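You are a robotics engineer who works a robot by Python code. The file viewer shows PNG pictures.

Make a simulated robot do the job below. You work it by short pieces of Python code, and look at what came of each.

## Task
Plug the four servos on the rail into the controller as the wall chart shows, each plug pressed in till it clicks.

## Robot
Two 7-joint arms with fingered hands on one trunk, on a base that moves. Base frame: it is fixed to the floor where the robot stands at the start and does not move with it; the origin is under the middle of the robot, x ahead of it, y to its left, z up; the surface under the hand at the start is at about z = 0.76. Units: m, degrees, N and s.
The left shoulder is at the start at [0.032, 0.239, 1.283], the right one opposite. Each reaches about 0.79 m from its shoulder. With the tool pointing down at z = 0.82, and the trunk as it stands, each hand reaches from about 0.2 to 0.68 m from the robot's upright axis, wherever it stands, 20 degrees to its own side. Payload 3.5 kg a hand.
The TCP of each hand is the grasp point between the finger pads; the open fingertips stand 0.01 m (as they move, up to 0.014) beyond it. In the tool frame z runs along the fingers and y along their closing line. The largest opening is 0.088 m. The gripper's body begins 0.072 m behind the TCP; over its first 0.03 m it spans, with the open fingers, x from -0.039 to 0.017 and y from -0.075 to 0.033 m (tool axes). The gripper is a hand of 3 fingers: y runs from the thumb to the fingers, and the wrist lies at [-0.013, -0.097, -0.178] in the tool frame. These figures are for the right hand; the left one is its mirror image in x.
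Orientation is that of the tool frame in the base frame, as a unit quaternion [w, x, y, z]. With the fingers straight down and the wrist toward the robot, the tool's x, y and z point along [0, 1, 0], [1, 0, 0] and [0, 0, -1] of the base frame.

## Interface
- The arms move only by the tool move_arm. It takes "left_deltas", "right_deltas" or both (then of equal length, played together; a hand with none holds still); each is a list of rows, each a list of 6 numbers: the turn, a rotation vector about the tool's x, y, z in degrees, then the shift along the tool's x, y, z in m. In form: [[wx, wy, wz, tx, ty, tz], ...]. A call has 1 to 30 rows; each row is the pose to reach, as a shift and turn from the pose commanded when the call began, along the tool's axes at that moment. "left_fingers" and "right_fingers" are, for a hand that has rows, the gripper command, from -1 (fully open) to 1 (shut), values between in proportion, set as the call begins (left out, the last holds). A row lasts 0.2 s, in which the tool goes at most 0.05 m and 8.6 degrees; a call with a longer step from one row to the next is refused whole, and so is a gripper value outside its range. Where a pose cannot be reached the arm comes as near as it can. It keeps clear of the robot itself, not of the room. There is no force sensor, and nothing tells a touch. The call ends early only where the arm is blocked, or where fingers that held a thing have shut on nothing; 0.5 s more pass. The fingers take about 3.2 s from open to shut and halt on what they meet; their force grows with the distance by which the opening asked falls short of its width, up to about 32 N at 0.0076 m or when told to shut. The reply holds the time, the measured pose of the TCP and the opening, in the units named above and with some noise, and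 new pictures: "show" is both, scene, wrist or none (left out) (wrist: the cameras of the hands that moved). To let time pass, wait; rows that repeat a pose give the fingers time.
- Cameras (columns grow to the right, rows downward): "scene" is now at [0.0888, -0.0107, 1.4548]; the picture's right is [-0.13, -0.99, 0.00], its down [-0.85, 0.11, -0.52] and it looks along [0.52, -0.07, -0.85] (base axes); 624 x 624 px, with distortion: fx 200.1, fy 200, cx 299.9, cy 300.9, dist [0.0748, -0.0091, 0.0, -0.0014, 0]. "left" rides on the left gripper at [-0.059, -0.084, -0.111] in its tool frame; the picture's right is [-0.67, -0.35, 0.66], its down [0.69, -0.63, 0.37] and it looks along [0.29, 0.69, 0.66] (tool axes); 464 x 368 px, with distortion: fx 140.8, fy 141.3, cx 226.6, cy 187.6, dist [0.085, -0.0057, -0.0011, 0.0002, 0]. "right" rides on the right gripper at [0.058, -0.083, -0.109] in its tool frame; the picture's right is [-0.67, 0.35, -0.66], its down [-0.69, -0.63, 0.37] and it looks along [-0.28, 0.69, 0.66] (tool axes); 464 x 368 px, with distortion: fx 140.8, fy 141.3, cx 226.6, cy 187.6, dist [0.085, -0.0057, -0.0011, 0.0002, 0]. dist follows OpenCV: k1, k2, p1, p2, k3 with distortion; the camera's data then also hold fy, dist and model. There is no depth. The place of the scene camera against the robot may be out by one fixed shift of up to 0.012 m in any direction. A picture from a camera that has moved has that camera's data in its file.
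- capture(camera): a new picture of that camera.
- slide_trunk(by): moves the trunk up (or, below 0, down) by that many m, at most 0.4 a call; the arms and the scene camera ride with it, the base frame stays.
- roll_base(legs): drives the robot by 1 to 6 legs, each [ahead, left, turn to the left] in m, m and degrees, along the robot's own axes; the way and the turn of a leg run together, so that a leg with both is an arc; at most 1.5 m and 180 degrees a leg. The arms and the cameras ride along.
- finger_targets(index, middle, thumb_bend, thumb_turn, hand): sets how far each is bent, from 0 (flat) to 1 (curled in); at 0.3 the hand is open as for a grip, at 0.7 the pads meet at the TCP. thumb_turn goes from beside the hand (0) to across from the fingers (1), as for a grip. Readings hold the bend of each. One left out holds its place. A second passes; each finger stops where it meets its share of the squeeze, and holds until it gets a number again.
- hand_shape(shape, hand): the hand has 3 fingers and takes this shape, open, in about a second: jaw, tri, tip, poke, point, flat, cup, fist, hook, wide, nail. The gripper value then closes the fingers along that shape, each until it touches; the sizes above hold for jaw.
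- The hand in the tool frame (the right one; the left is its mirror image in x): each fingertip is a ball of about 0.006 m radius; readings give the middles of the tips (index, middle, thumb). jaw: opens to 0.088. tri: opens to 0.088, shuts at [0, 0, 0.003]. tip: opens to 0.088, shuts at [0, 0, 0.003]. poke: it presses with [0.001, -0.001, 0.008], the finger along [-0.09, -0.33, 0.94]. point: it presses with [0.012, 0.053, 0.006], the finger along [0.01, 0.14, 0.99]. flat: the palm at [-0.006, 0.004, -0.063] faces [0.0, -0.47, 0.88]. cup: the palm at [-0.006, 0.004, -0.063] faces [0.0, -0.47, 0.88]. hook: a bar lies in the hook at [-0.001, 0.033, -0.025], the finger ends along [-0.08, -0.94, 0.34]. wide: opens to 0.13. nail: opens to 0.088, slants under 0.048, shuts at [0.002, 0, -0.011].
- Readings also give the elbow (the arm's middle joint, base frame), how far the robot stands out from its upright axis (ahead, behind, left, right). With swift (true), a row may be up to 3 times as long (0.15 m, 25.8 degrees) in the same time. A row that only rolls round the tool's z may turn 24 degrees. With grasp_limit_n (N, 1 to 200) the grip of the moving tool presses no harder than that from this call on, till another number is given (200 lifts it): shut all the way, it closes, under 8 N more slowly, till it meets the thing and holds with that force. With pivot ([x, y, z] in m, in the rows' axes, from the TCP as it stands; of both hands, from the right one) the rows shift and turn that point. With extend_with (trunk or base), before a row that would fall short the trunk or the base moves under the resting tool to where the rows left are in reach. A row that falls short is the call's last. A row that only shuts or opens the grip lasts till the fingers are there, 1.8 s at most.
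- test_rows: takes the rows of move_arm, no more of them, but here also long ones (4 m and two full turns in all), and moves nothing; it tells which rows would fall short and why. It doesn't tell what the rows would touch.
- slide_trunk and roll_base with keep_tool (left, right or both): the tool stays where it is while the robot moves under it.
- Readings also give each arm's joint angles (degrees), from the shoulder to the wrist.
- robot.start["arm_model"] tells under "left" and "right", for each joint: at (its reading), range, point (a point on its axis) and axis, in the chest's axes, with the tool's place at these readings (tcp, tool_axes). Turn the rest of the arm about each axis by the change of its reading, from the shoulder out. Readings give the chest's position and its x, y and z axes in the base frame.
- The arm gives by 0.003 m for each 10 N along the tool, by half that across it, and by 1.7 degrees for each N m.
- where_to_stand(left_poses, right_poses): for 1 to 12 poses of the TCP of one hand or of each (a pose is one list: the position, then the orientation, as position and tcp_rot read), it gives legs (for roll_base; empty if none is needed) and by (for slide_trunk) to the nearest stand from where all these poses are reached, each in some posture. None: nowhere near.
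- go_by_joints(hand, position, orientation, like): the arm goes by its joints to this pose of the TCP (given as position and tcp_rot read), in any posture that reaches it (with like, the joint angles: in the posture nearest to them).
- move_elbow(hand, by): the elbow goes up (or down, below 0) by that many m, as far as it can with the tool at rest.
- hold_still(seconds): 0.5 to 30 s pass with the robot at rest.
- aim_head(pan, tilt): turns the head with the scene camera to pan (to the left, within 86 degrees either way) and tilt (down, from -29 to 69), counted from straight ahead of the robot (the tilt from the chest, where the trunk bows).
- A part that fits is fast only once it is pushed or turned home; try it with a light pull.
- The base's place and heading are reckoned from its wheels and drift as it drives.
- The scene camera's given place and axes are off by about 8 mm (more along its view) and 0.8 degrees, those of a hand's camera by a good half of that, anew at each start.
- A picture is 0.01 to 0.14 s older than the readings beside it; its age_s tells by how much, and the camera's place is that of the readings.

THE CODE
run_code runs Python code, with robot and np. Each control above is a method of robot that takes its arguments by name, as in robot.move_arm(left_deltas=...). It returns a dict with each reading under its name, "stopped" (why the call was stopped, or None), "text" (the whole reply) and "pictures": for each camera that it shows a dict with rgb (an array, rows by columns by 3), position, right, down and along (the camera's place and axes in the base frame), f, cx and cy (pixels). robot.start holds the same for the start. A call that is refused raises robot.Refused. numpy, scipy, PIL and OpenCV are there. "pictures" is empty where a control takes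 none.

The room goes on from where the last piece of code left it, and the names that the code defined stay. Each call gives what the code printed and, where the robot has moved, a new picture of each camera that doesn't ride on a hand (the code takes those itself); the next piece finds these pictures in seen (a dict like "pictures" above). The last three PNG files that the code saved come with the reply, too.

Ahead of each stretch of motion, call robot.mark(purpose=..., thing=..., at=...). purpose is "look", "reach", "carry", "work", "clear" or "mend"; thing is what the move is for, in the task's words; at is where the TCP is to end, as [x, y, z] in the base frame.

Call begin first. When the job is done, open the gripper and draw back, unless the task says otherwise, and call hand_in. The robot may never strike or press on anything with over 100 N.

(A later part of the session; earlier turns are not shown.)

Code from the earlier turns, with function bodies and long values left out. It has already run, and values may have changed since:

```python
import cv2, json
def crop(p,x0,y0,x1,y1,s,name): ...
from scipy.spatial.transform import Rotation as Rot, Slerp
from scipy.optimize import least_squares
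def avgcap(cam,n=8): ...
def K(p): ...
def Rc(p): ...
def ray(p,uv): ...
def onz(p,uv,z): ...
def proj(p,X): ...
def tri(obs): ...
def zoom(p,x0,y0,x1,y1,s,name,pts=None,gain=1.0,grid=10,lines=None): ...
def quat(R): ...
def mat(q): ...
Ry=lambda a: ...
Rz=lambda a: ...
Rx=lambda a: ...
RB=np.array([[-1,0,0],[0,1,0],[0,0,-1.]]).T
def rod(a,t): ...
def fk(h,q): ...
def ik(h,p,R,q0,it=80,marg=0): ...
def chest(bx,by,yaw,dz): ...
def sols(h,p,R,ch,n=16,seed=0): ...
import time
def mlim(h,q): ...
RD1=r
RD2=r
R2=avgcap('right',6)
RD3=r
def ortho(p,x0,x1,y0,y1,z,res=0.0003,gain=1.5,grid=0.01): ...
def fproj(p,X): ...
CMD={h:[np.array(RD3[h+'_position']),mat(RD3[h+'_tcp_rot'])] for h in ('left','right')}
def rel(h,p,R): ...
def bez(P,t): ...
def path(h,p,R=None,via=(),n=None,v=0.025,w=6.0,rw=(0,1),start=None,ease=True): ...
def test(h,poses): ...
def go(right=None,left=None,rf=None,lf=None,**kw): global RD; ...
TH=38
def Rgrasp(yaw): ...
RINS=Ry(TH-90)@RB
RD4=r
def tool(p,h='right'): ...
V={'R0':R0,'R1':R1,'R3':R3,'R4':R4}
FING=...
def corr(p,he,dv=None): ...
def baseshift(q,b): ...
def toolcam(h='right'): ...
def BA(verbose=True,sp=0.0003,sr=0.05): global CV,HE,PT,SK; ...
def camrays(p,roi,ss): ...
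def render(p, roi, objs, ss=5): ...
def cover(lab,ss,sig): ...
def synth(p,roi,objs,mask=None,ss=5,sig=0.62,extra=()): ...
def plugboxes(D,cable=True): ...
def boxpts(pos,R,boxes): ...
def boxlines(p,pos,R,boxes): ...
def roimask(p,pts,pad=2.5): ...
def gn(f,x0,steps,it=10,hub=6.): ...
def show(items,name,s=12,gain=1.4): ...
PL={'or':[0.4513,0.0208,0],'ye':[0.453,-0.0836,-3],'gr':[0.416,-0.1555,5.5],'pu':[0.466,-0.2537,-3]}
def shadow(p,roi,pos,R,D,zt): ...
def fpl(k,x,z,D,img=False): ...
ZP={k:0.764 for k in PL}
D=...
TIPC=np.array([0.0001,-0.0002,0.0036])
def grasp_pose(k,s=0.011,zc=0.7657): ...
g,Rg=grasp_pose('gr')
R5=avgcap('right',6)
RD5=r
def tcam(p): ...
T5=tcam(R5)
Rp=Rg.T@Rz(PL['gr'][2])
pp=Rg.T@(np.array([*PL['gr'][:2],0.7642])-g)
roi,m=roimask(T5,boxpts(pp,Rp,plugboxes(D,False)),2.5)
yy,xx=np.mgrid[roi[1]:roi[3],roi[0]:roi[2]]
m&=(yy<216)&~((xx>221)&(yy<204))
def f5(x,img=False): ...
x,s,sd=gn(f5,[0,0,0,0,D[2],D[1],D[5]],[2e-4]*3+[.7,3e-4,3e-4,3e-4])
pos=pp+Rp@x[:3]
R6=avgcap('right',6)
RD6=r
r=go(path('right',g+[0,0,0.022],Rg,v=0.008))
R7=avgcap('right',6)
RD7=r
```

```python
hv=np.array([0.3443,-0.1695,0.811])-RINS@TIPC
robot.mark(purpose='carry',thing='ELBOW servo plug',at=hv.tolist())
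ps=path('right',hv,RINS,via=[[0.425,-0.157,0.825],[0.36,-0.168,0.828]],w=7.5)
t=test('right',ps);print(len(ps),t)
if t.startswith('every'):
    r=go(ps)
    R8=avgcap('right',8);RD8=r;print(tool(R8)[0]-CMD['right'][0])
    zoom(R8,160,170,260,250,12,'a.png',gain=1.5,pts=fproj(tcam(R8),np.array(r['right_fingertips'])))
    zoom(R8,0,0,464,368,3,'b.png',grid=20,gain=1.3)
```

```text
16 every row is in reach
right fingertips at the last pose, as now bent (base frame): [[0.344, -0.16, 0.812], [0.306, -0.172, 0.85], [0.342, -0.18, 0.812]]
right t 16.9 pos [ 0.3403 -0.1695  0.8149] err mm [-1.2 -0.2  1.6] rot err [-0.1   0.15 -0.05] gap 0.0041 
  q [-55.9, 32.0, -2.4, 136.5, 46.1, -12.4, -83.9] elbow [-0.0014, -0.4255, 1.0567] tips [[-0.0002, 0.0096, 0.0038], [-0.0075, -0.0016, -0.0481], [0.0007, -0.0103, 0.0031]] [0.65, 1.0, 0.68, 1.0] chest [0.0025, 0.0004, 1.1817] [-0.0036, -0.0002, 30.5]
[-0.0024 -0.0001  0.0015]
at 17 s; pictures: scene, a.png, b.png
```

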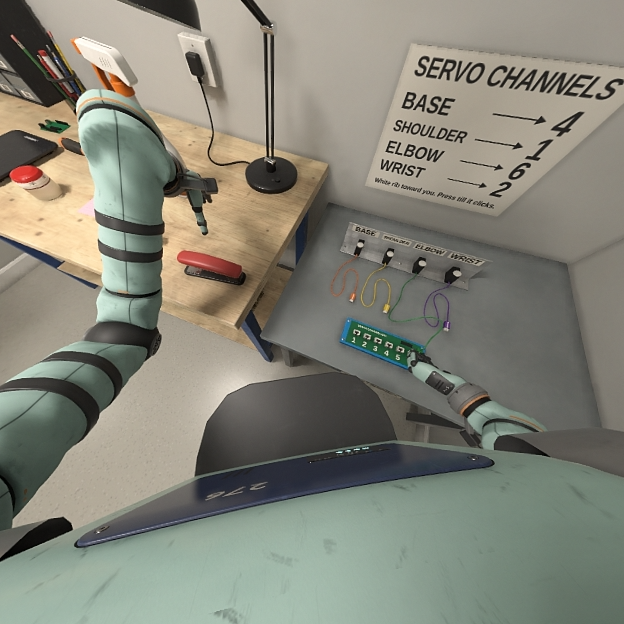

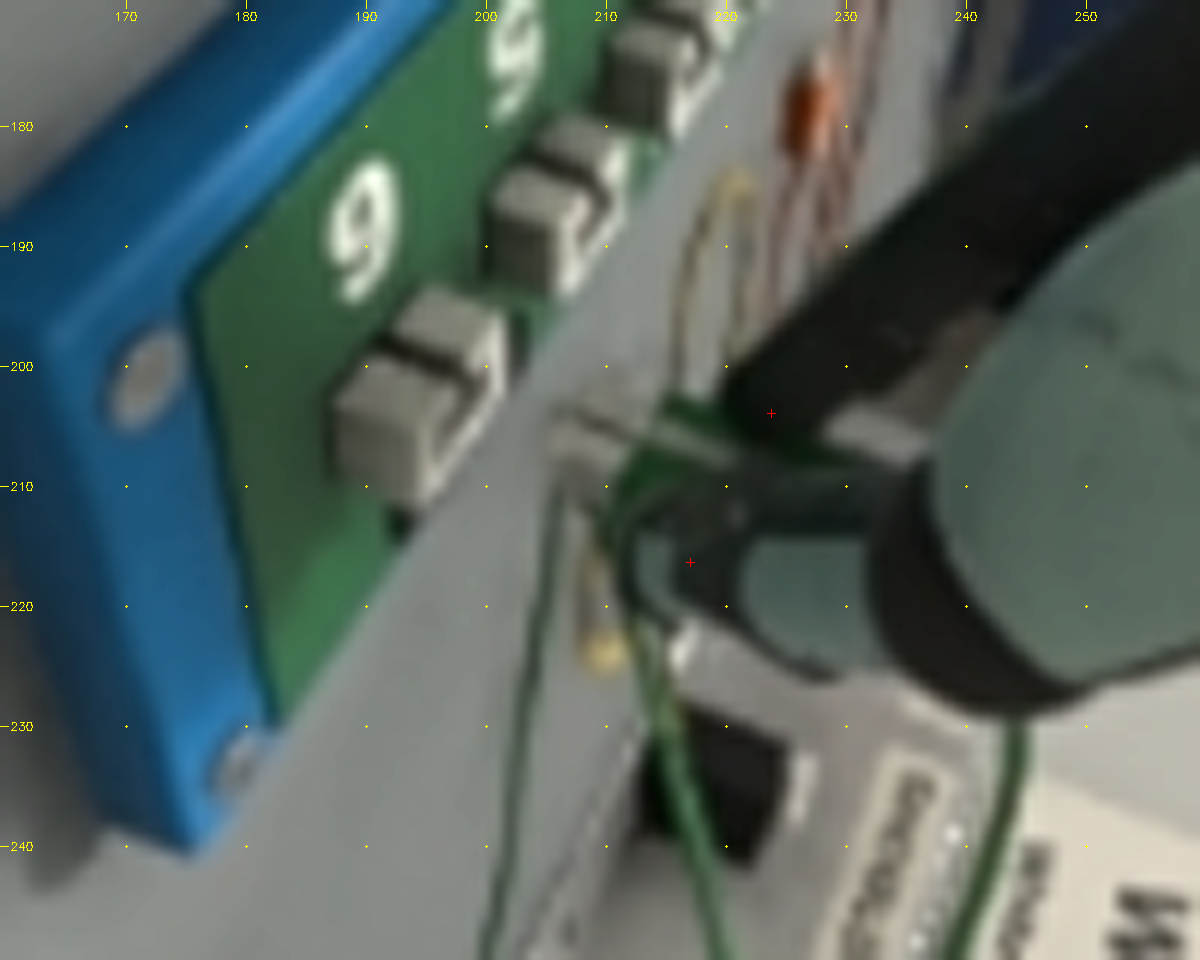

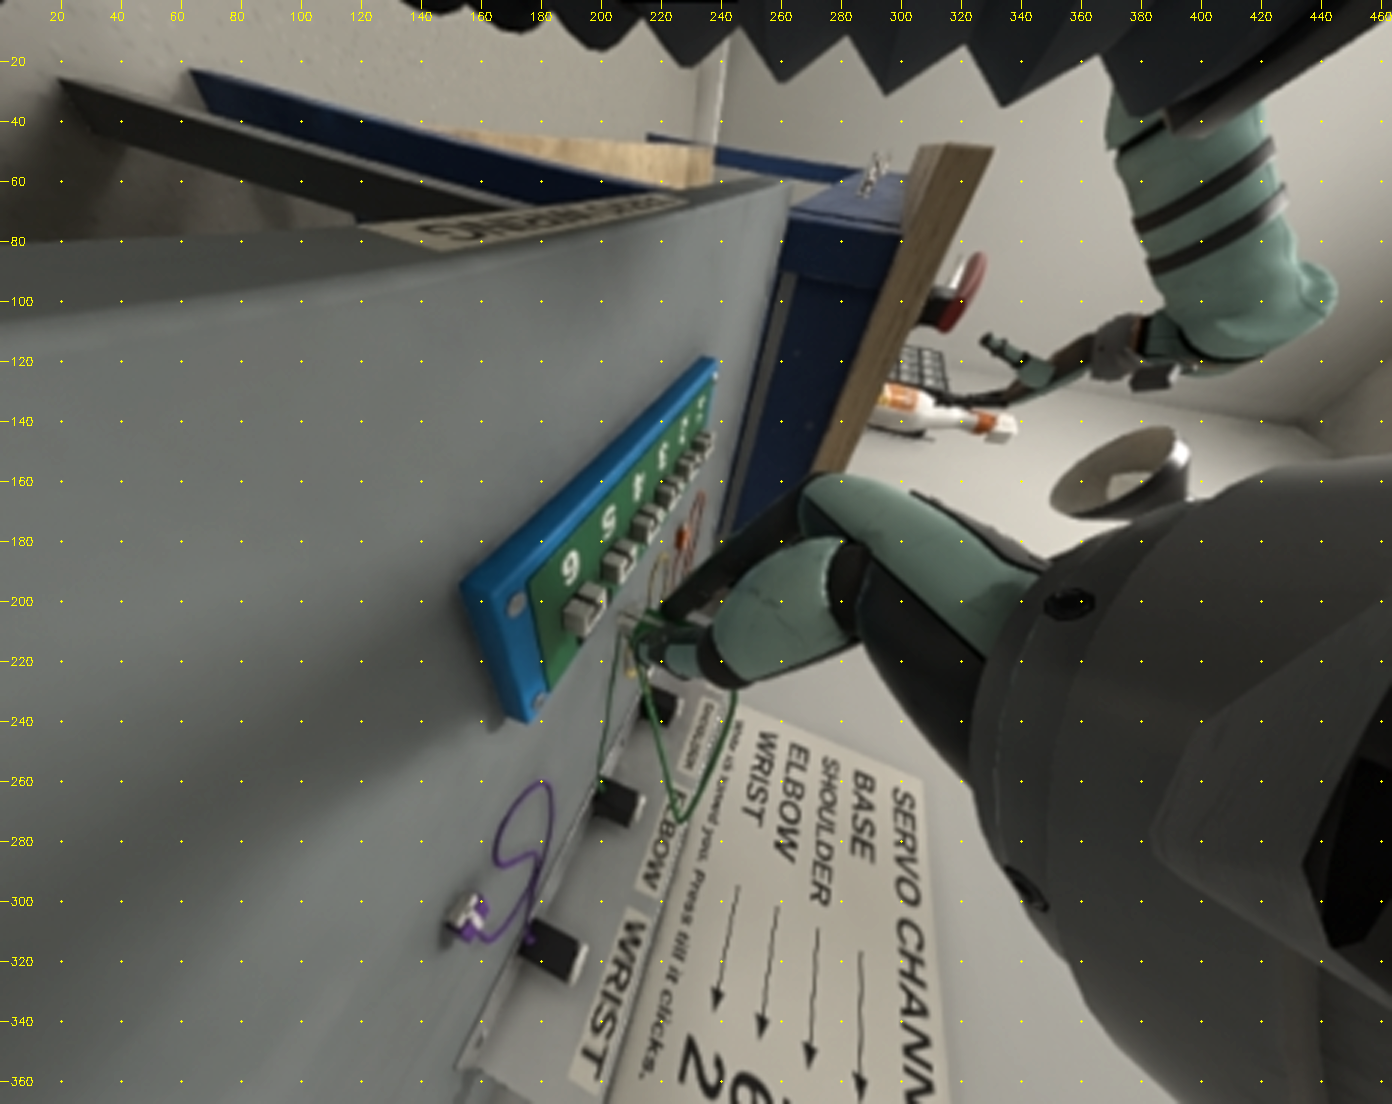

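```python
CMD8=[CMD['right'][0].copy(),CMD['right'][1].copy()]
def synth(p,roi,objs,mask=None,ss=5,sig=0.62,extra=(),extra2=()):
    cv=cover(render(p,roi,objs,ss),ss,sig);x0,y0,x1,y1=roi
    I=p['rgb'][y0:y1,x0:x1].astype(float);z=np.zeros(I.shape[:2]);bg=cv.get(0,z);yy,xx=np.mgrid[-1:1:1j*(y1-y0),-1:1:1j*(x1-x0)]
    A=np.stack([*cv.values(),bg*xx,bg*yy,*[bg*e for e in extra],*[cv.get(k,z)*e for k,e in extra2]],-1).reshape(I.shape[0]*I.shape[1],-1);Y=I.reshape(-1,3)
    w=np.ones(len(Y)) if mask is None else mask.ravel().astype(float)
    Aw=A*w[:,None];c=np.linalg.solve(Aw.T@Aw+0.03*np.eye(A.shape[1]),Aw.T@((Y-70)*w[:,None]))
    S=A@c+70;E=(Y-S)*w[:,None];l=E@[.299,.587,.114]
    return np.c_[l,0.3*(E[:,0]-l),0.25*(E[:,2]-l)].ravel(),np.clip(S,0,255).reshape(I.shape).astype(np.uint8)
# controller frame: origin at the top middle of the socket row
CO=np.array([0.34635,-0.0946,0.7823])
SY=lambda i:0.075-0.03*(i-1)
G=dict(a=0.0062,b=0.009,c=0.0032,d=0.006,sl=0.0018,zp=-0.0097,xb=0.034,xf=-0.034,yl=0.0967,yr=-0.0966,tp=0.0014,cx0=0.020,cx1=0.028,cy0=-0.074,cy1=-0.046,ct=0.0012,px=0.039,py=0.108,zt=-0.0223)
def ctlboxes(G,only=None):
    B=[(10,[G['xf'],G['yr'],G['zp']-0.003],[G['xb'],G['yl'],G['zp']]),(11,[-G['px'],-G['py'],G['zt']],[G['px'],G['py'],G['zp']-G['tp']]),(12,[G['cx0'],G['cy0'],G['zp']-.001],[G['cx1'],G['cy1'],G['zp']+G['ct']])]
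    a,b,c,d,sl,z=G['a'],G['b'],G['c'],G['d'],G['sl'],G['zp']-.001;e=2e-5
    for i in (only if only is not None else range(1,7)):
        if not 1<=i<=6:continue
        y=SY(i)
        B+=[(13,[c,y-b,z],[a,y+b,0]),(13,[-a,y+d,z],[a,y+b,0]),(13,[-a,y-b,z],[a,y-d,0]),(13,[-a,y+sl,z],[-c,y+b,0]),(13,[-a,y-b,z],[-c,y-sl,0])]
        B+=[(14,[c-e,y-d,z],[c,y+d,-e]),(14,[-c,y+d-e,z],[c,y+d,-e]),(14,[-c,y-d,z],[c,y-d+e,-e]),(14,[-a+e,y+sl-e,z],[-c+e,y+d,-e]),(14,[-a+e,y-d,z],[-c+e,y-sl+e,-e]),(14,[-a+e,y-d,z],[c,y+d,G['zp']+e])]
    return B
# print on the board, from the steep views
TX=np.arange(-0.04,0.04,0.0002);TY=np.arange(-0.11,0.11,0.0002);GX,GY=np.meshgrid(TX,TY,indexing='ij')
def pcbtex(C):
    uv=fproj(C,np.stack([GX,GY,np.full_like(GX,G['zp'])],-1).reshape(-1,3)+CO).reshape(*GX.shape,2).astype(np.float32)
    return cv2.remap(C['rgb'][...,0].astype(np.float32),uv[...,0],uv[...,1],cv2.INTER_CUBIC)
T=np.where(GY>0,pcbtex(CV['R3']),pcbtex(CV['R0']))
TEX=(np.clip((T-75)/25,0,1)*((GX<-0.011)&(GX>-0.031)&(abs(GY)<0.09))+np.clip((T-45)/110,0,1)*((GX>0.018)&(GX<0.031)&(GY<0.085)&(GY>-0.02))).astype(np.float32)
def pcbextra(p,roi):
    d=camrays(p,roi,3)@Rc(p).T;X=p['position']-CO;X=X+d*((G['zp']-X[2])/d[:,2])[:,None];sh=((roi[3]-roi[1])*3,-1)
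    t=cv2.remap(TEX,((X[:,1]-TY[0])/2e-4).reshape(sh).astype(np.float32),((X[:,0]-TX[0])/2e-4).reshape(sh).astype(np.float32),cv2.INTER_LINEAR)
    dy=X[:,1]-np.clip(np.round((X[:,1]-0.015)/0.03)*0.03+0.015,-.075,.075)
    e=np.exp(-np.hypot(np.maximum(abs(X[:,0])-G['a'],0),np.maximum(abs(dy)-G['b'],0))/0.004)
    out=[t,e,e*np.tanh(X[:,0]/0.006),e*np.sin(dy/0.015*np.pi)]
    yy,xx=np.mgrid[-1:1:1j*(roi[3]-roi[1]),-1:1:1j*(roi[2]-roi[0])]
    return [(32,cv2.GaussianBlur(o.reshape(sh).astype(np.float32),(0,0),1.86)[1::3,1::3]) for o in out]+[(32,xx),(32,yy)]
def nudge(p,X,duv):
    # turn the camera so that X moves by duv px
    uv=fproj(p,X)[0];a=ray(p,uv+duv);b=X-p['position'];b/=np.linalg.norm(b);R=Rot.from_rotvec(np.cross(a,b)).as_matrix();q=dict(p)
    for k in('right','down','along'):q[k]=R@p[k]
    return q
def feat(k):
    if k[0]=='s':
        i=int(k[1]);return np.array([0,SY(i),0]),[(0,[-G['a'],SY(i)-G['b'],G['zp']],[G['a'],SY(i)+G['b'],0])],[i-1,i,i+1]
    if k=='chip':return np.array([(G['cx0']+G['cx1'])/2,(G['cy0']+G['cy1'])/2,G['zp']+G['ct']]),[(0,[G['cx0'],G['cy0'],G['zp']],[G['cx1'],G['cy1'],G['zp']+G['ct']])],[5,6]
    X=np.array([G['xb'] if k[1]=='B' else G['xf'],G['yl'] if k[2]=='L' else G['yr'],G['zp']]);Y=X-[0.008*np.sign(X[0]),0.010*np.sign(X[1]),0]
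    return X,[(0,np.minimum(X,Y),np.maximum(X,Y))],[1,6]
def fitfeat(p,k,pad=1.6,search=True):
    X,bx,only=feat(k);X=X+CO;uv=fproj(p,boxpts(CO,np.eye(3),bx));H_,W_=p['rgb'].shape[:2]
    if uv.min()<0 or uv[:,0].max()>W_ or uv[:,1].max()>H_:return None
    objs=[(CO,np.eye(3),ctlboxes(G,only))];x=np.zeros(2)
    for rep in range(2):
        q=nudge(p,X,x);roi,m=roimask(q,boxpts(CO,np.eye(3),bx),pad)
        if 'occ' in p:
            oc=p['occ'][roi[1]:roi[3],roi[0]:roi[2]]
            if (m&oc).sum()>0.5*m.sum():return None
            m=m&~oc
        def f(x):
            q=nudge(p,X,x);return synth(q,roi,objs,m,ss=3,extra2=pcbextra(q,roi))[0]
        x0=x;x,s,sd=gn(f,x,[.25,.25],it=6)
        if np.abs(x-x0).max()<.4:break
    return dict(uv=fproj(p,X)[0]+x,d=x,s=s,sd=sd,roi=roi,m=m,only=only)
def pnp(p,obs,sp=0.0012,sr=0.2):
    def f(x):
        q=corr(p,np.zeros(6),x);return np.r_[x[:3]/sp,x[3:]/np.radians(sr),np.concatenate([(fproj(q,X)[0]-uv)/w for X,uv,w in obs])]
    s=least_squares(f,np.zeros(6),x_scale=1e-3,loss='soft_l1',f_scale=2);return corr(p,np.zeros(6),s.x),s
V.update(R2=R2,R5=R5,R6=R6,R7=R7,R8=R8)
for v in ('R2','R7'):CV[v]=corr(V[v],HE)
o5=[(PT['s6'],(151.5,180.3),.4),(PT['s4'],(185.7,157),.4),(PT['s1'],(216.5,134.5),.4),(PT['pBR'],(163,212.3),.4),(PT['pFR'],(112,187),.4)]
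for v in ('R5','R6'):CV[v]=pnp(corr(V[v],HE),o5)[0]
CV['R8']=pnp(corr(R8,HE),[(PT['s6'],(198,203.3),.4),(PT['s5'],(208.8,187.5),.4),(PT['pBR'],(183,230),.4),(PT['pFR'],(176,193.7),.4)])[0]
t0=time.time();FO={}
FE=['s1','s2','s3','s4','s5','s6','chip','pBL','pBR','pFL','pFR']
for v in sorted(V):
    FO[v]={}
    for k in FE:
        if v=='R8' and k in('chip','pBL'):continue
        o=fitfeat(CV[v],k)
        if o:FO[v][k]=o
    print(v,{k:(*o['d'].round(2).tolist(),round(float(o['s']),1)) for k,o in FO[v].items()},round(time.time()-t0))
def fimg(v,k):
    o=FO[v][k];X=feat(k)[0]+CO;q=nudge(CV[v],X,o['uv']-fproj(CV[v],X)[0]);return (q,o['roi'],synth(q,o['roi'],[(CO,np.eye(3),ctlboxes(G,o['only']))],o['m'],extra2=pcbextra(q,o['roi']))[1])
show([fimg('R3','s2'),fimg('R0','s3'),fimg('R5','s6'),fimg('R8','s6'),fimg('R8','s5'),fimg('R8','pFR')],'a.png',s=12)
```

```text
R0 {'s2': (0.27, -0.35, 3.9), 's3': (0.38, -0.31, 3.7), 's4': (0.3, -0.3, 3.2), 's5': (0.38, -0.29, 3.5), 's6': (0.27, -0.32, 2.7), 'chip': (0.34, -0.24, 0.6), 'pBL': (-0.57, -0.38, 0.6), 'pBR': (0.27, -0.0, 1.7), 'pFR': (0.54, 0.26, 2.8)} 0
R1 {'s1': (0.0, 0.0, 3.9), 's2': (-0.0, -0.03, 4.3), 's3': (-0.01, 0.0, 3.9), 's4': (-0.06, 0.1, 4.2), 's5': (0.03, 0.17, 3.6), 'chip': (0.2, 0.21, 0.9), 'pBL': (0.0, -0.06, 0.8), 'pBR': (0.21, 0.24, 3.2), 'pFL': (0.38, -0.2, 0.8)} 1
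R2 {'s1': (-0.02, 1.03, 4.6), 's2': (-0.05, 1.21, 4.4), 's3': (-0.06, 1.59, 4.5), 'pBL': (0.19, 0.36, 0.9), 'pFL': (0.09, 0.89, 0.7)} 1
R3 {'s1': (0.02, 0.03, 5.2), 's2': (0.03, 0.01, 4.8), 's3': (0.08, 0.13, 4.9), 'pBL': (0.24, -0.31, 0.8), 'pFL': (0.35, -0.36, 0.7)} 1
R4 {'s1': (-0.03, 0.01, 2.1), 's2': (0.02, -0.05, 2.3), 's3': (0.07, -0.15, 2.7), 's4': (-0.0, -0.1, 3.1), 's5': (0.01, -0.21, 3.2), 's6': (0.02, -0.25, 4.1), 'chip': (-0.11, -0.12, 1.4), 'pBL': (0.22, -0.09, 0.8), 'pBR': (-0.2, -0.11, 0.5), 'pFL': (-0.28, -0.12, 1.5), 'pFR': (0.06, 0.12, 0.6)} 2
R5 {'s1': (-0.02, 0.09, 2.1), 's2': (-0.02, -0.01, 2.7), 's3': (0.1, -0.15, 3.1), 's4': (0.12, -0.19, 3.5), 's5': (0.13, -0.3, 4.2), 's6': (0.18, -0.43, 4.2), 'chip': (-0.1, -0.05, 1.2), 'pBL': (-0.57, 0.55, 2.9), 'pBR': (0.03, -0.07, 0.7), 'pFL': (-1.16, 1.41, 2.1), 'pFR': (0.01, 0.02, 0.5)} 2
R6 {'s1': (-0.19, 0.08, 2.3), 's2': (-0.18, 0.01, 2.7), 's3': (-0.2, -0.06, 3.3), 's4': (-0.24, -0.11, 3.3), 's5': (-0.19, -0.21, 4.2), 's6': (-0.3, -0.25, 4.2), 'chip': (-0.41, 0.15, 1.3), 'pBL': (-0.6, 0.46, 3.3), 'pBR': (-0.66, 0.22, 0.7), 'pFL': (-1.29, 1.8, 2.0), 'pFR': (-0.77, 0.25, 0.6)} 3
R7 {'s1': (-0.43, 0.09, 2.6), 's2': (-0.3, 0.05, 3.6), 's3': (-0.42, -0.02, 3.3), 's4': (-0.31, -0.14, 3.1), 's5': (-0.34, -0.19, 3.5), 's6': (-0.49, -0.23, 4.0), 'chip': (-0.4, -0.17, 1.4), 'pBL': (-0.26, 0.65, 3.1), 'pBR': (-0.78, 0.02, 0.7), 'pFL': (-0.16, -0.1, 3.4), 'pFR': (-0.64, 0.23, 0.6)} 3
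R8 {'s1': (0.26, 0.33, 2.0), 's2': (0.25, 0.17, 2.3), 's3': (0.13, 0.06, 3.0), 's4': (0.28, 0.11, 2.9), 's5': (0.21, 0.24, 3.0), 's6': (0.27, 0.33, 3.6), 'pBR': (-0.41, 0.15, 0.4), 'pFL': (0.0, 0.0, 2.6), 'pFR': (-0.4, 0.22, 0.9)} 3
at 17 s; pictures: a.png
```

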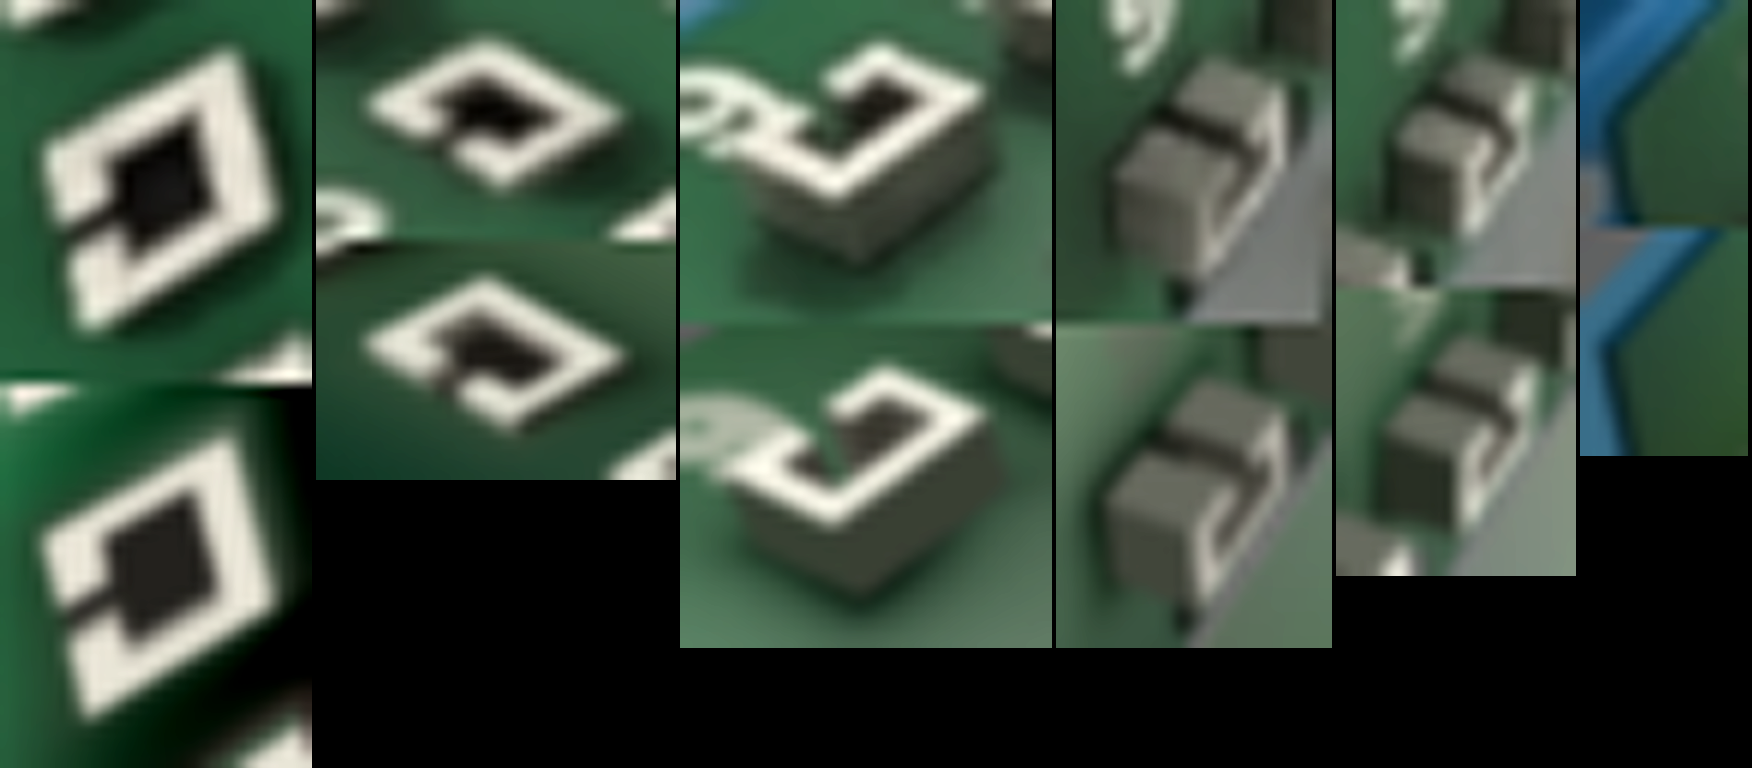

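```python
def render(p,roi,objs,ss=5):
    d0=camrays(p,roi,ss);n=len(d0);best=np.full(n,np.inf,np.float32);lab=np.zeros(n,np.int32);RC=Rc(p)
    for pos,R,boxes in objs:
        d=(R.T@RC).astype(np.float32)@d0.T;o=(R.T@(p['position']-pos));inv=1/np.where(np.abs(d)<1e-9,1e-9,d)
        for cls,lo,hi,*pl in boxes:
            a=(np.array(lo)-o).astype(np.float32)[:,None]*inv;b=(np.array(hi)-o).astype(np.float32)[:,None]*inv
            tn=np.minimum(a,b);t0=tn.max(0);t1=np.maximum(a,b).min(0);m=np.nonzero((t0<t1)&(t0>0)&(t0<best))[0]
            t0=t0[m];t1=t1[m];lb=cls*3+tn[:,m].argmax(0)
            for nrm,off,l2 in pl:  # inside: nrm.x<=off
                nd=np.array(nrm,np.float32)@d[:,m];t=(off-np.dot(nrm,o))/nd
                en=(nd<0)&(t>t0);t0=np.where(en,t,t0);lb=np.where(en,l2,lb);t1=np.where(nd>0,np.minimum(t1,t),t1)
            ok=(t0<t1)&(t0<best[m]);best[m[ok]]=t0[ok];lab[m[ok]]=lb[ok]
    return lab.reshape((roi[3]-roi[1])*ss,-1)
GAM=2.2;SIG=0.62
def synth(p,roi,objs,mask=None,ss=5,extra=(),extra2=()):
    cv=cover(render(p,roi,objs,ss),ss,p.get('sig',SIG));x0,y0,x1,y1=roi
    I=p['rgb'][y0:y1,x0:x1].astype(float);z=np.zeros(I.shape[:2]);bg=cv.get(0,z);yy,xx=np.mgrid[-1:1:1j*(y1-y0),-1:1:1j*(x1-x0)]
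    A=np.stack([*cv.values(),bg*xx,bg*yy,*[bg*e for e in extra],*[cv.get(k,z)*e for k,e in extra2]],-1).reshape(I.shape[0]*I.shape[1],-1);Y=I.reshape(-1,3)
    w0=np.ones(len(Y)) if mask is None else mask.ravel().astype(float)
    Yl=(Y/100)**GAM;w=w0/(np.maximum(Y@[.299,.587,.114],35)/100)**(GAM-1)
    Aw=A*w[:,None];c=np.linalg.solve(Aw.T@Aw+0.01*np.eye(A.shape[1]),Aw.T@((Yl-.4)*w[:,None]))
    S=100*np.maximum(A@c+.4,1e-3)**(1/GAM);E=(Y-S)*w0[:,None];l=E@[.299,.587,.114]
    return np.c_[l,0.3*(E[:,0]-l),0.25*(E[:,2]-l)].ravel(),np.clip(S,0,255).reshape(I.shape).astype(np.uint8)
def ctlboxes(G,only=None):
    B=[(10,[G['xf'],G['yr'],G['zp']-0.003],[G['xb'],G['yl'],G['zp']]),(11,[-G['px'],-G['py'],G['zt']],[G['px'],G['py'],G['zp']-G['tp']]),(12,[G['cx0'],G['cy0'],G['zp']-.001],[G['cx1'],G['cy1'],G['zp']+G['ct']])]
    a,b,c,d,sl,z,ch,cz=G['a'],G['b'],G['c'],G['d'],G['sl'],G['zp']-.001,G['ch'],G['cz'];e=2e-5;k=ch/cz
    for i in (only if only is not None else range(1,7)):
        if not 1<=i<=6:continue
        y=SY(i)
        B+=[(13,[c,y-b,z],[a,y+b,0],([-1,0,k],-c-ch,60)),(13,[-a,y+d,z],[a,y+b,0],([0,-1,k],-y-d-ch,61)),(13,[-a,y-b,z],[a,y-d,0],([0,1,k],y-d-ch,62)),(13,[-a,y+sl,z],[-c,y+b,0],([1,0,k],-c-ch,63)),(13,[-a,y-b,z],[-c,y-sl,0],([1,0,k],-c-ch,63))]
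        B+=[(14,[c-e,y-d,z],[c,y+d,-cz]),(14,[-c,y+d-e,z],[c,y+d,-cz]),(14,[-c,y-d,z],[c,y-d+e,-cz]),(14,[-a+e,y+sl-e,z],[-c+e,y+d,-cz]),(14,[-a+e,y-d,z],[-c+e,y-sl+e,-cz]),(14,[-a+e,y-d,z],[c,y+d,G['zp']+e])]
    return B
G.update(ch=0.001,cz=0.001,c=0.0028,d=0.0055)
sel=[('R3','s2'),('R3','s3'),('R3','s1'),('R0','s3'),('R0','s2'),('R1','s5'),('R5','s6'),('R7','s6'),('R4','s6'),('R8','s6'),('R8','s5')]
keys=['a','b','c','d','sl','ch','cz','zp']
def fd(x):
    global GAM,SIG
    G.update(zip(keys,x));GAM,SIG=x[-2:];out=[]
    for v,k in sel:
        o=FO[v][k];X=feat(k)[0]+CO;q=nudge(CV[v],X,o['uv']-fproj(CV[v],X)[0])
        if 'ex' not in o:o['ex']=pcbextra(q,o['roi'])
        out.append(synth(q,o['roi'],[(CO,np.eye(3),ctlboxes(G,o['only']))],o['m'],ss=3,extra2=o['ex'])[0])
    return np.concatenate(out)
for rep in range(4):
    x,s,sd=gn(fd,[G[k] for k in keys]+[GAM,SIG],[1.5e-4]*len(keys)+[.1,.03],it=4);fd(x);print(x[:-2]*1e3,x[-2:],s)
    for v,k in sel:FO[v][k]=fitfeat(CV[v],k)
show([fimg('R3','s2'),fimg('R0','s3'),fimg('R5','s6'),fimg('R8','s6'),fimg('R8','s5')],'a.png',s=12)
```

```text
[ 6.2196  8.5089  3.0718  5.3336  1.7224  0.5092  0.1448 -8.2314] [1.6139 0.6147] 2.330838248011216
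[ 6.2196  8.5089  3.0718  5.3336  1.7224  0.5092  0.1448 -8.2314] [1.6139 0.6147] 2.252924527534917
[ 6.2196  8.5089  3.0718  5.3336  1.7224  0.5092  0.1448 -8.2314] [1.6139 0.6147] 2.252924527534917
[ 6.2196  8.5089  3.0718  5.3336  1.7224  0.5092  0.1448 -8.2314] [1.6139 0.6147] 2.252924527534917
at 17 s; pictures: a.png
```

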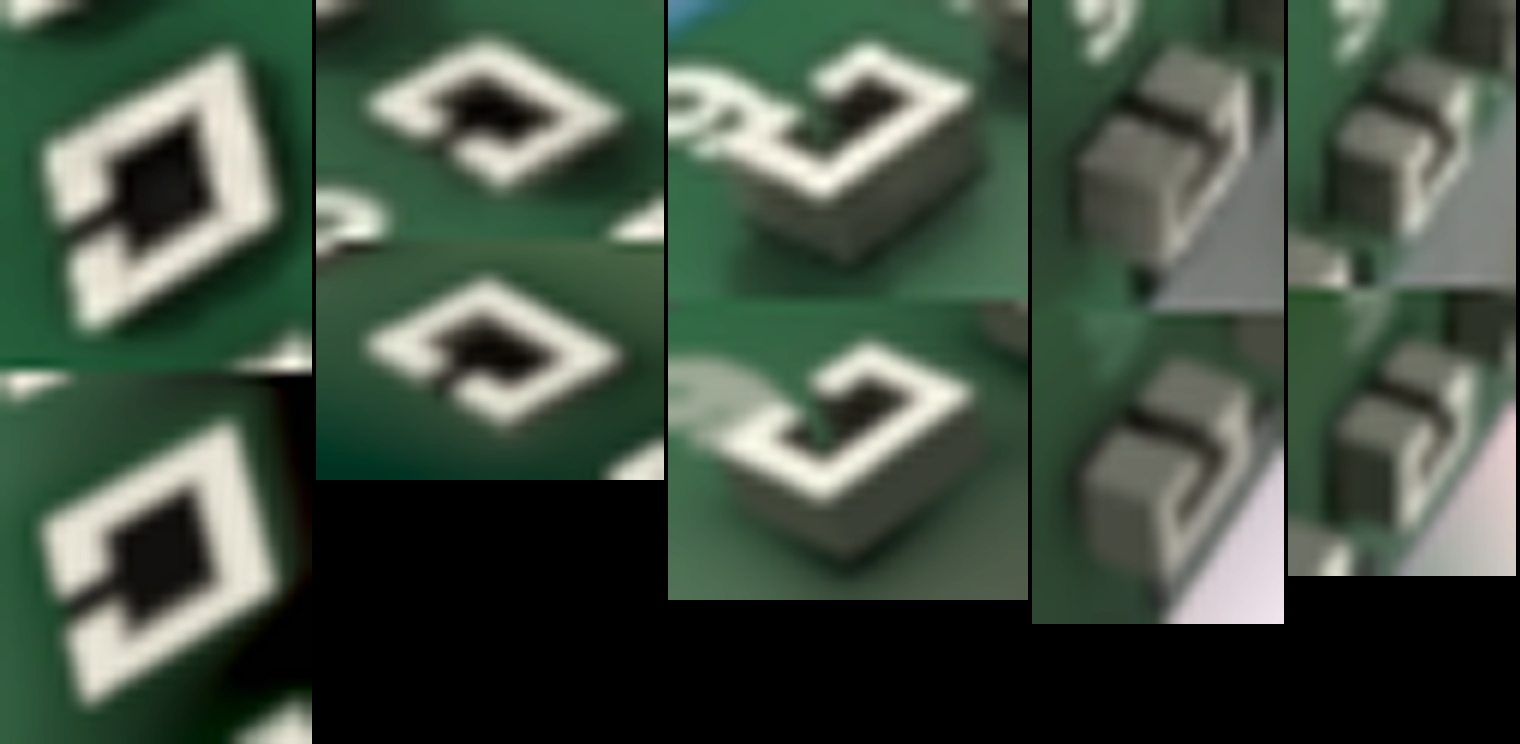

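```python
G.update(ch=3e-5,cz=3e-5)
keys=['a','b','c','d','sl','zp']
for rep in range(3):
    x,s,sd=gn(fd,[G[k] for k in keys]+[GAM,SIG],[1.5e-4]*len(keys)+[.1,.03],it=4);fd(x);print(x[:-2]*1e3,x[-2:],s)
    for v,k in sel:FO[v][k]=fitfeat(CV[v],k)
SKIP={'R0':['pBL'],'R1':['pBR'],'R4':['pFL'],'R5':['pFL','pBL'],'R6':['pFL','pBL'],'R7':['pFL','pBL'],'R8':['chip','pBL','pFL']}
PUSE={'or':['R0','R1','R2','R3','R8'],'ye':['R0','R1','R2','R3'],'gr':['R0','R1','R2','R3','R5'],'pu':['R0','R1','R8']}
HORN={k:PT[k].copy() for k in('h1','h2','h3','h4')};HUSE={'h1':['R0','R1','R2','R3'],'h2':['R0','R1','R2','R3','R8'],'h3':['R0','R2','R3','R8'],'h4':['R0','R1','R2','R3','R8']}
def fithorn(p,X):
    uv=fproj(p,X)[0]
    for rep in range(4):
        c=fproj(p,X+0.0135*np.array([[np.cos(t),np.sin(t),0] for t in np.linspace(0,6.28,16)]));c=c-fproj(p,X)[0]+uv
        m=np.zeros(p['rgb'].shape[:2],np.uint8);cv2.fillConvexPoly(m,cv2.convexHull(np.round(c).astype(np.int32)),1);m=cv2.dilate(m,np.ones((3,3)))
        I=p['rgb'].mean(2)*m;w=np.clip(I-0.78*I.max(),0,0.1*I.max());yy,xx=np.indices(I.shape);uv=np.array([(w*xx).sum(),(w*yy).sum()])/w.sum()
    return uv
def fitplug(p,pos,R,D,mf=None,sh=True):
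    roi,m=roimask(p,boxpts(pos,R,plugboxes(D,False)),2.2)
    if mf is not None:
        yy,xx=np.mgrid[roi[1]:roi[3],roi[0]:roi[2]];m&=mf(xx,yy)
    ex=shadow(p,roi,pos,R,D,pos[2]-D[2]/2) if sh else ()
    x,s,sd=gn(lambda x:synth(nudge(p,pos,x),roi,[(pos,R,plugboxes(D))],m,extra=ex)[0],[0,0],[.2,.2],it=6)
    return dict(uv=fproj(p,pos)[0]+x,d=x,s=s,roi=roi,m=m,ex=ex)
def measure(vs):
    for v in vs:
        FO[v]={}
        for k in FE:
            if k in SKIP.get(v,[]):continue
            o=fitfeat(CV[v],k)
            if o:FO[v][k]=o
        for k in PUSE:
            if v in PUSE[k]:FO[v]['P'+k]=fitplug(CV[v],np.array([*PL[k][:2],ZP[k]]),Rz(PL[k][2]),D,(lambda xx,yy:(yy<216)&~((xx>221)&(yy<204))) if v=='R5' else None)
        for k in HUSE:
            if v in HUSE[k]:FO[v][k]=dict(uv=fithorn(CV[v],HORN[k]))
RDV={'R0':robot.start,'R1':RD1,'R2':RD2,'R3':RD3,'R4':RD4,'R5':RD5,'R6':RD6,'R7':RD7,'R8':RD8}
for v in V:
    R=tool(V[v])[1];print(v,R.T@(V[v]['position']-RDV[v]['right_position']))
gk=['xb','xf','yl','yr','zp','cx0','cy0','ct']
def BA2(intr=1e-3):
    global HE,CO,CYAW,INTR,BASE0
    vs=sorted(FO);pk=list(PL)
    x0=np.r_[HE,0,0,0,CO,0,[G[k] for k in gk],np.concatenate([PL[k][:2] for k in pk]),np.mean(list(ZP.values())),HORN['h1'],0.1,np.zeros(4),np.zeros(6*len(vs))]
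    def un(x):
        he=x[:6];b=x[6:9];co=x[9:12];yaw=x[12];g_=dict(zip(gk,x[13:21]));g_['cx1']=g_['cx0']+0.008;g_['cy1']=g_['cy0']+0.028;G.update(g_);Rr=Rz(np.degrees(yaw))
        P={k:co+Rr@feat(k)[0] for k in FE}
        for i,k in enumerate(pk):P['P'+k]=np.r_[x[21+2*i:23+2*i],x[29]]
        for i in range(4):P['h%d'%(i+1)]=x[30:33]+Rr@[0,-i*x[33],0]
        it=x[34:38];dv=x[38:].reshape(-1,6);C={v:corr(V[v],he,dv[i]) for i,v in enumerate(vs)};C['R0']=baseshift(C['R0'],b)
        for c in C.values():c['f']*=1+it[0];c['fy']*=1+it[1];c['cx']+=it[2]*141;c['cy']+=it[3]*141
        return he,b,dv,P,C,it
    def f(x):
        he,b,dv,P,C,it=un(x);r=[he[:3]/[0.004,0.004,0.008],he[3:]/np.radians(0.4),b[:2]/0.004,[b[2]/np.radians(0.7)],(dv[:,:3]/0.0009).ravel(),(dv[:,3:]/np.radians(0.1)).ravel(),it/intr]
        for v in vs:
            ks=list(FO[v]);w=np.array([{'s':.06,'c':.08,'p':.1,'P':.15,'h':.25}[k[0]] for k in ks])[:,None]
            r.append(((fproj(C[v],np.array([P[k] for k in ks]))-np.array([FO[v][k]['uv'] for k in ks]))/w).ravel())
        tc=corr(toolcam(),he);tc.update({k:C['R0'][k] for k in('f','fy','cx','cy')})
        for X,uv,w in FING:r.append((fproj(tc,np.array(X))[0]-uv)*w/0.5)
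        return np.concatenate(r)
    s=least_squares(f,x0,x_scale=1e-3,loss='soft_l1',f_scale=2);he,b,dv,P,C,it=un(s.x);sd=np.sqrt(np.diag(np.linalg.inv(s.jac.T@s.jac)))
    HE=he;CO=s.x[9:12];CYAW=np.degrees(s.x[12]);INTR=it;BASE0=b
    # express everything in a frame turned with the controller about its middle
    Rr=Rz(-CYAW)
    for v in vs:
        q=C[v];q['position']=CO+Rr@(q['position']-CO)
        for k in('right','down','along'):q[k]=Rr@q[k]
        CV[v]=q
    P={k:CO+Rr@(X-CO) for k,X in P.items()}
    for k in pk:PL[k]=np.r_[P['P'+k][:2],PL[k][2]];ZP[k]=P['P'+k][2]
    for k in HORN:HORN[k]=P[k]
    print('cost',round(s.cost,1),len(s.fun),'he',(he[:3]*1e3).round(2),(sd[:3]*1e3).round(2),np.degrees(he[3:]).round(2),'CO',CO,'yaw',round(CYAW,2),'zplug',s.x[29].round(4),'intr',it,'G',(s.x[13:21]*1e3).round(2),s.x[33])
    return P,dv,vs
D=np.array([0.022,0.013,0.008,0.008,0.010,0.005])
for rep in range(3):
    measure(sorted(V));P,dv,vs=BA2(1e-5)
    def fD(x):
        out=[]
        for k in PUSE:
            for v in PUSE[k]:
                o=FO[v]['P'+k];pos=np.array([*PL[k][:2],ZP[k]]);q=nudge(CV[v],pos,o['uv']-fproj(CV[v],pos)[0])
                out.append(synth(q,o['roi'],[(pos+[x[6],0,x[7]],Rz(x[8+list(PL).index(k)]),plugboxes(x[:6]))],o['m'],extra=o['ex'],ss=3)[0])
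        return np.concatenate(out)
    x,s,sd=gn(fD,[*D,0,0,*[PL[k][2] for k in PL]],[3e-4]*8+[1]*4,it=4);print('D',x[:8]*1e3,x[8:],s)
    if rep<2:
        D=x[:6]
        for i,k in enumerate(PL):PL[k][2]=x[8+i]
for i,v in enumerate(vs):print(v,(dv[i,:3]*1e3).round(2),np.degrees(dv[i,3:]).round(2),{k:tuple((fproj(CV[v],P[k])[0]-o['uv']).round(2).tolist()) for k,o in FO[v].items()})
print(PL)
```

```text
[ 6.2415  8.5199  3.0967  5.3651  1.7255 -8.2562] [1.5845 0.6226] 2.357926696762079
[ 6.2466  8.521   3.1043  5.37    1.7252 -8.2565] [1.5859 0.6238] 2.342322131417354
[ 6.2466  8.521   3.1043  5.37    1.7252 -8.2565] [1.5859 0.6238] 2.348632140678327
R0 [ 0.059  -0.0816 -0.1103]
R1 [ 0.0582 -0.082  -0.1081]
R3 [ 0.0578 -0.0827 -0.108 ]
R4 [ 0.0566 -0.0811 -0.1086]
R2 [ 0.057  -0.0826 -0.1083]
R5 [ 0.0593 -0.0807 -0.1097]
R6 [ 0.0593 -0.0806 -0.1097]
R7 [ 0.0573 -0.0827 -0.1094]
R8 [ 0.0588 -0.0826 -0.1097]
cost 141.9 289 he [ -1.19   3.45 -13.6 ] [0.4  0.39 0.61] [-0.1   0.51 -0.37] CO [ 0.3458 -0.0951  0.7843] yaw 0.1 zplug 0.7652 intr [-0.  0. -0. -0.] G [ 33.95 -33.72  96.76 -96.91  -9.91  20.17 -74.11   1.54] 0.09959532468532478
D [21.9025 12.4189  8.1092  7.713  10.2031  4.7143  0.0478 -0.0552] [-2.5892 -4.5793  4.9815 -2.8965] 1.8877747458601801
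cost 133.0 289 he [ -1.     3.43 -13.4 ] [0.39 0.38 0.62] [-0.1   0.45 -0.4 ] CO [ 0.3457 -0.0951  0.7841] yaw 0.14 zplug 0.7647 intr [-0.  0. -0. -0.] G [ 33.91 -33.85  96.75 -96.9  -10.23  20.13 -74.22   1.86] 0.09981992900857052
D [21.816  12.4085  8.1283  7.9426 10.0664  4.7736  0.1121 -0.0569] [-2.727  -4.5996  5.0811 -3.2063] 1.8592100636763371
cost 105.1 289 he [ -0.72   3.41 -13.33] [0.38 0.38 0.61] [-0.1   0.38 -0.34] CO [ 0.3457 -0.095   0.7841] yaw 0.12 zplug 0.7646 intr [-0.  0. -0. -0.] G [ 33.95 -33.86  96.84 -96.9  -10.15  20.19 -74.26   1.92] 0.09985672419032154
D [21.8497 12.4294  8.2138  7.878  10.065   4.9369 -0.0168 -0.0727] [-2.6234 -4.5751  5.0211 -3.209 ] 1.880378373757202
R0 [-0.03 -0.08 -0.33] [0.   0.11 0.01] {'s2': (-0.0, 0.01), 's3': (-0.02, -0.02), 's4': (-0.0, -0.02), 's5': (0.0, 0.0), 's6': (0.05, -0.01), 'chip': (0.08, 0.2), 'pBR': (-0.09, -0.05), 'pFR': (-0.07, -0.14), 'Por': (-0.17, 0.02), 'Pye': (-0.1, 0.12), 'Pgr': (-0.05, -0.05), 'Ppu': (0.15, -0.0), 'h1': (-0.2, -0.02), 'h2': (2.17, 1.33), 'h3': (3.01, 0.97), 'h4': (-0.31, -0.22)}
R1 [0.15 0.34 0.49] [ 0.01  0.07 -0.01] {'s1': (0.02, -0.01), 's2': (-0.0, 0.0), 's3': (0.04, 0.05), 's4': (0.04, -0.04), 's5': (-0.04, 0.04), 'chip': (-0.06, -0.04), 'pBL': (0.07, -0.02), 'pFL': (-0.07, -0.06), 'Por': (-0.07, 0.04), 'Pye': (0.0, -0.01), 'Pgr': (-0.05, -0.0), 'Ppu': (0.08, 0.08), 'h1': (-0.21, -0.18), 'h2': (-0.18, -0.12), 'h4': (-0.16, -0.36)}
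R2 [ 0.37  0.9  -0.93] [0.05 0.03 0.07] {'s1': (0.01, 0.0), 's2': (0.0, 0.0), 's3': (-0.0, -0.01), 'pBL': (-0.02, 0.19), 'pFL': (-0.05, -0.08), 'Por': (0.13, 0.05), 'Pye': (0.04, 0.02), 'Pgr': (0.09, -0.04), 'h1': (-0.14, -0.08), 'h2': (-0.11, -0.07), 'h3': (-0.23, -0.01), 'h4': (-0.0, 0.06)}
R3 [ 0.04  0.01 -0.3 ] [ 0.   -0.07  0.03] {'s1': (0.01, 0.01), 's2': (0.01, 0.0), 's3': (-0.01, -0.01), 'pBL': (-0.14, 0.21), 'pFL': (-0.0, -0.06), 'Por': (0.14, -0.0), 'Pye': (0.06, -0.03), 'Pgr': (0.03, -0.04), 'h1': (0.0, -0.13), 'h2': (0.17, -0.18), 'h3': (-0.06, -0.09), 'h4': (-0.03, 0.17)}
R4 [-0.42  0.16  0.78] [ 0.01  0.07 -0.02] {'s1': (0.05, -0.03), 's2': (-0.02, -0.02), 's3': (-0.05, 0.03), 's4': (0.01, -0.02), 's5': (0.01, -0.01), 's6': (-0.02, -0.07), 'chip': (0.03, 0.11), 'pBL': (-0.03, 0.11), 'pBR': (0.01, 0.04), 'pFR': (0.03, 0.01)}
R5 [-0.   -1.58 -0.02] [0.04 0.   0.  ] {'s1': (0.04, -0.04), 's2': (0.02, -0.02), 's3': (-0.03, 0.02), 's4': (-0.01, 0.06), 's5': (0.0, 0.02), 's6': (0.02, 0.01), 'chip': (0.02, -0.07), 'pBR': (0.02, -0.06), 'pFR': (-0.08, 0.02), 'Pgr': (-0.15, 0.02)}
R6 [-0.07 -1.02 -0.16] [-0.01 -0.04  0.08] {'s1': (0.01, 0.01), 's2': (0.0, -0.01), 's3': (-0.01, 0.0), 's4': (-0.01, 0.01), 's5': (-0.01, 0.01), 's6': (-0.05, 0.02), 'chip': (0.07, -0.09), 'pBR': (0.05, 0.01), 'pFR': (0.02, 0.0)}
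R7 [0.02 0.58 0.68] [ 0.03  0.06 -0.06] {'s1': (0.02, -0.0), 's2': (0.01, -0.0), 's3': (-0.03, -0.01), 's4': (-0.0, 0.0), 's5': (0.01, 0.02), 's6': (0.01, -0.06), 'chip': (-0.07, 0.04), 'pBR': (0.05, 0.07), 'pFR': (0.01, -0.03)}
R8 [-0.06  0.29 -0.21] [ 0.07 -0.15 -0.03] {'s1': (0.01, -0.0), 's2': (-0.03, -0.05), 's3': (0.03, 0.11), 's4': (-0.01, 0.01), 's5': (0.04, -0.02), 's6': (-0.06, -0.15), 'pBR': (0.02, 0.28), 'pFR': (0.02, 0.06), 'Por': (0.0, 0.02), 'Ppu': (-0.04, -0.12), 'h2': (0.06, 0.12), 'h3': (-0.06, 1.04), 'h4': (0.4, -0.1)}
{'or': array([ 0.4504,  0.0204, -2.727 ]), 'ye': array([ 0.4527, -0.0845, -4.5996]), 'gr': array([ 0.4156, -0.1561,  5.0811]), 'pu': array([ 0.4657, -0.2545, -3.2063])}
at 17 s; pictures: none, as the robot has not moved
```

```python
HUSE['h2'].remove('R0');HUSE['h3']=['R2','R3']
for v,k in (('R0','h2'),('R0','h3'),('R8','h3')):FO[v].pop(k)
P,dv,vs=BA2(2e-3);print('free intr',CV['R8']['position']-CO,CV['R6']['position']-CO)
P,dv,vs=BA2(1e-5);print('fixed',CV['R8']['position']-CO,CV['R6']['position']-CO)
D=np.array([0.022,0.0124,0.0082,0.008,0.010,0.005])
def ctool(C):
    tc=corr(toolcam(),HE);R=Rc(C)@Rc(tc).T;return C['position']-R@tc['position'],R
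RP0=(Ry(TH)@RB).T
def polymask(roi,poly):
    return np.array([[cv2.pointPolygonTest(np.array(poly,np.float32),(float(u),float(v)),False)>=0 for u in range(roi[0],roi[2])] for v in range(roi[1],roi[3])])
POLY=[(202,207),(206.5,198.5),(216,199),(217.3,203.5),(220.5,206.3),(219,208),(212,209.5),(209,213),(202,211)]
def fitheld(p,rd,x0=None,poly=POLY,rot=True,extra=(),ctl=None,ym=None):
    T=tcam(p);tips=np.array(rd['right_fingertips']);mid=(tips[0]+tips[2])/2;roi=(198,194,226,218);m=polymask(roi,poly)
    if ym is not None:mid[1]=ym
    x0=np.array([-0.0105,-0.002,0,0,0.]) if x0 is None else np.array(x0)
    def pose(x):
        R=RP0@Rot.from_rotvec(np.radians(x[2:5])).as_matrix();return mid+R@[x[0],0,x[1]],R
    full=lambda x:x if rot else np.r_[x,x0[2:]]
    def f(x,img=False):
        x=full(x);r,S=synth(T,roi,[(*pose(x),plugboxes(D,False))]+(ctl or []),m,extra=extra)
        return S if img else np.r_[r,(x[2:5]-x0[2:5])*1.0]
    n=5 if rot else 2
    x,s,sd=gn(f,x0[:n],[1.5e-4,1.5e-4,1,.7,.7][:n],it=15);x=full(x)
    print('held',(x[:2]*1e3).round(2),x[2:].round(1),'res',round(s,2),'sd',(sd[:2]*1e3).round(2),sd[2:].round(1))
    return x,pose(x),(T,roi,f(x[:n],True))
ims=[];HP={}
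for v in ('R6','R7','R8'):
    x,(pp,Rp),im=fitheld(V[v],RDV[v],x0=HP['R7'][0] if v=='R8' else None,poly=POLY if v!='R8' else [(203.5,207),(206.5,199.5),(214,200),(217.3,203.5),(220.5,206.3),(219,208),(212,209.5),(209,210),(205,208)]);ims.append(im);HP[v]=(x,pp,Rp)
    tp,tR=ctool(CV[v]);pw=tp+tR@pp;Rw=tR@Rp
    print(v,'tool',tp,'plug',pw,'nose tip',pw-Rw[:,0]*0.008,'in tool',(pp-Rp[:,0]*0.008)*1e3,'rot',np.degrees(Rot.from_matrix(Rw@(Ry(-90).T if v=='R8' else np.eye(3))).as_rotvec()))
print('socket',CO+[0,SY(6),0],'cmd',CMD['right'][0])
show(ims,'a.png',s=18)
```

```text
cost 48.6 283 he [ -0.68   3.42 -13.34] [0.43 0.41 0.7 ] [-0.04  0.35 -0.37] CO [ 0.3457 -0.0951  0.7841] yaw 0.17 zplug 0.7647 intr [-0.0008 -0.0003 -0.0004 -0.0012] G [ 33.95 -33.86  96.85 -96.88 -10.15  20.19 -74.26   1.93] 0.09993826939043286
free intr [-0.1354 -0.168   0.0551] [ 0.1156 -0.1517  0.1144]
cost 50.2 283 he [ -0.73   3.46 -13.37] [0.38 0.38 0.61] [-0.1   0.39 -0.34] CO [ 0.3457 -0.095   0.7841] yaw 0.13 zplug 0.7646 intr [-0.  0. -0. -0.] G [ 33.96 -33.84  96.84 -96.9  -10.15  20.19 -74.26   1.92] 0.10001891866527593
fixed [-0.1352 -0.1681  0.0551] [ 0.1156 -0.1518  0.1144]
held [-9.68 -2.53] [-2.6 -2.2 -2. ] res 1.86 sd [0.04 0.08] [0.5 0.5 0.3]
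R6 tool [ 0.4287 -0.1544  0.7707] plug [ 0.4161 -0.1554  0.7658] nose tip [ 0.4082 -0.1558  0.7655] in tool [12.9568  0.4814 16.8033] rot [-2.2855 -2.329   3.2147]
held [-10.11  -1.67] [-2.9 -3.3 -1.8] res 1.07 sd [0.03 0.07] [0.3 0.3 0.2]
R7 tool [ 0.4284 -0.1554  0.7921] plug [ 0.4161 -0.1565  0.7873] nose tip [ 0.4081 -0.1569  0.7868] in tool [12.7374  0.1164 16.6683] rot [-2.6647 -3.4259  2.84  ]
held [-9.59 -1.28] [ 0.5 -1.4  0. ] res 1.14 sd [0.06 0.1 ] [0.8 0.7 0.5]
R8 tool [ 0.339  -0.1691  0.815 ] plug [ 0.3431 -0.1695  0.8032] nose tip [ 0.3432 -0.1694  0.7952] in tool [13.0351 -0.3487 15.6009] rot [ 0.0974 -1.2604  0.2523]
socket [ 0.3457 -0.17    0.7841] cmd [ 0.3415 -0.1693  0.8133]
at 17 s; pictures: a.png
```

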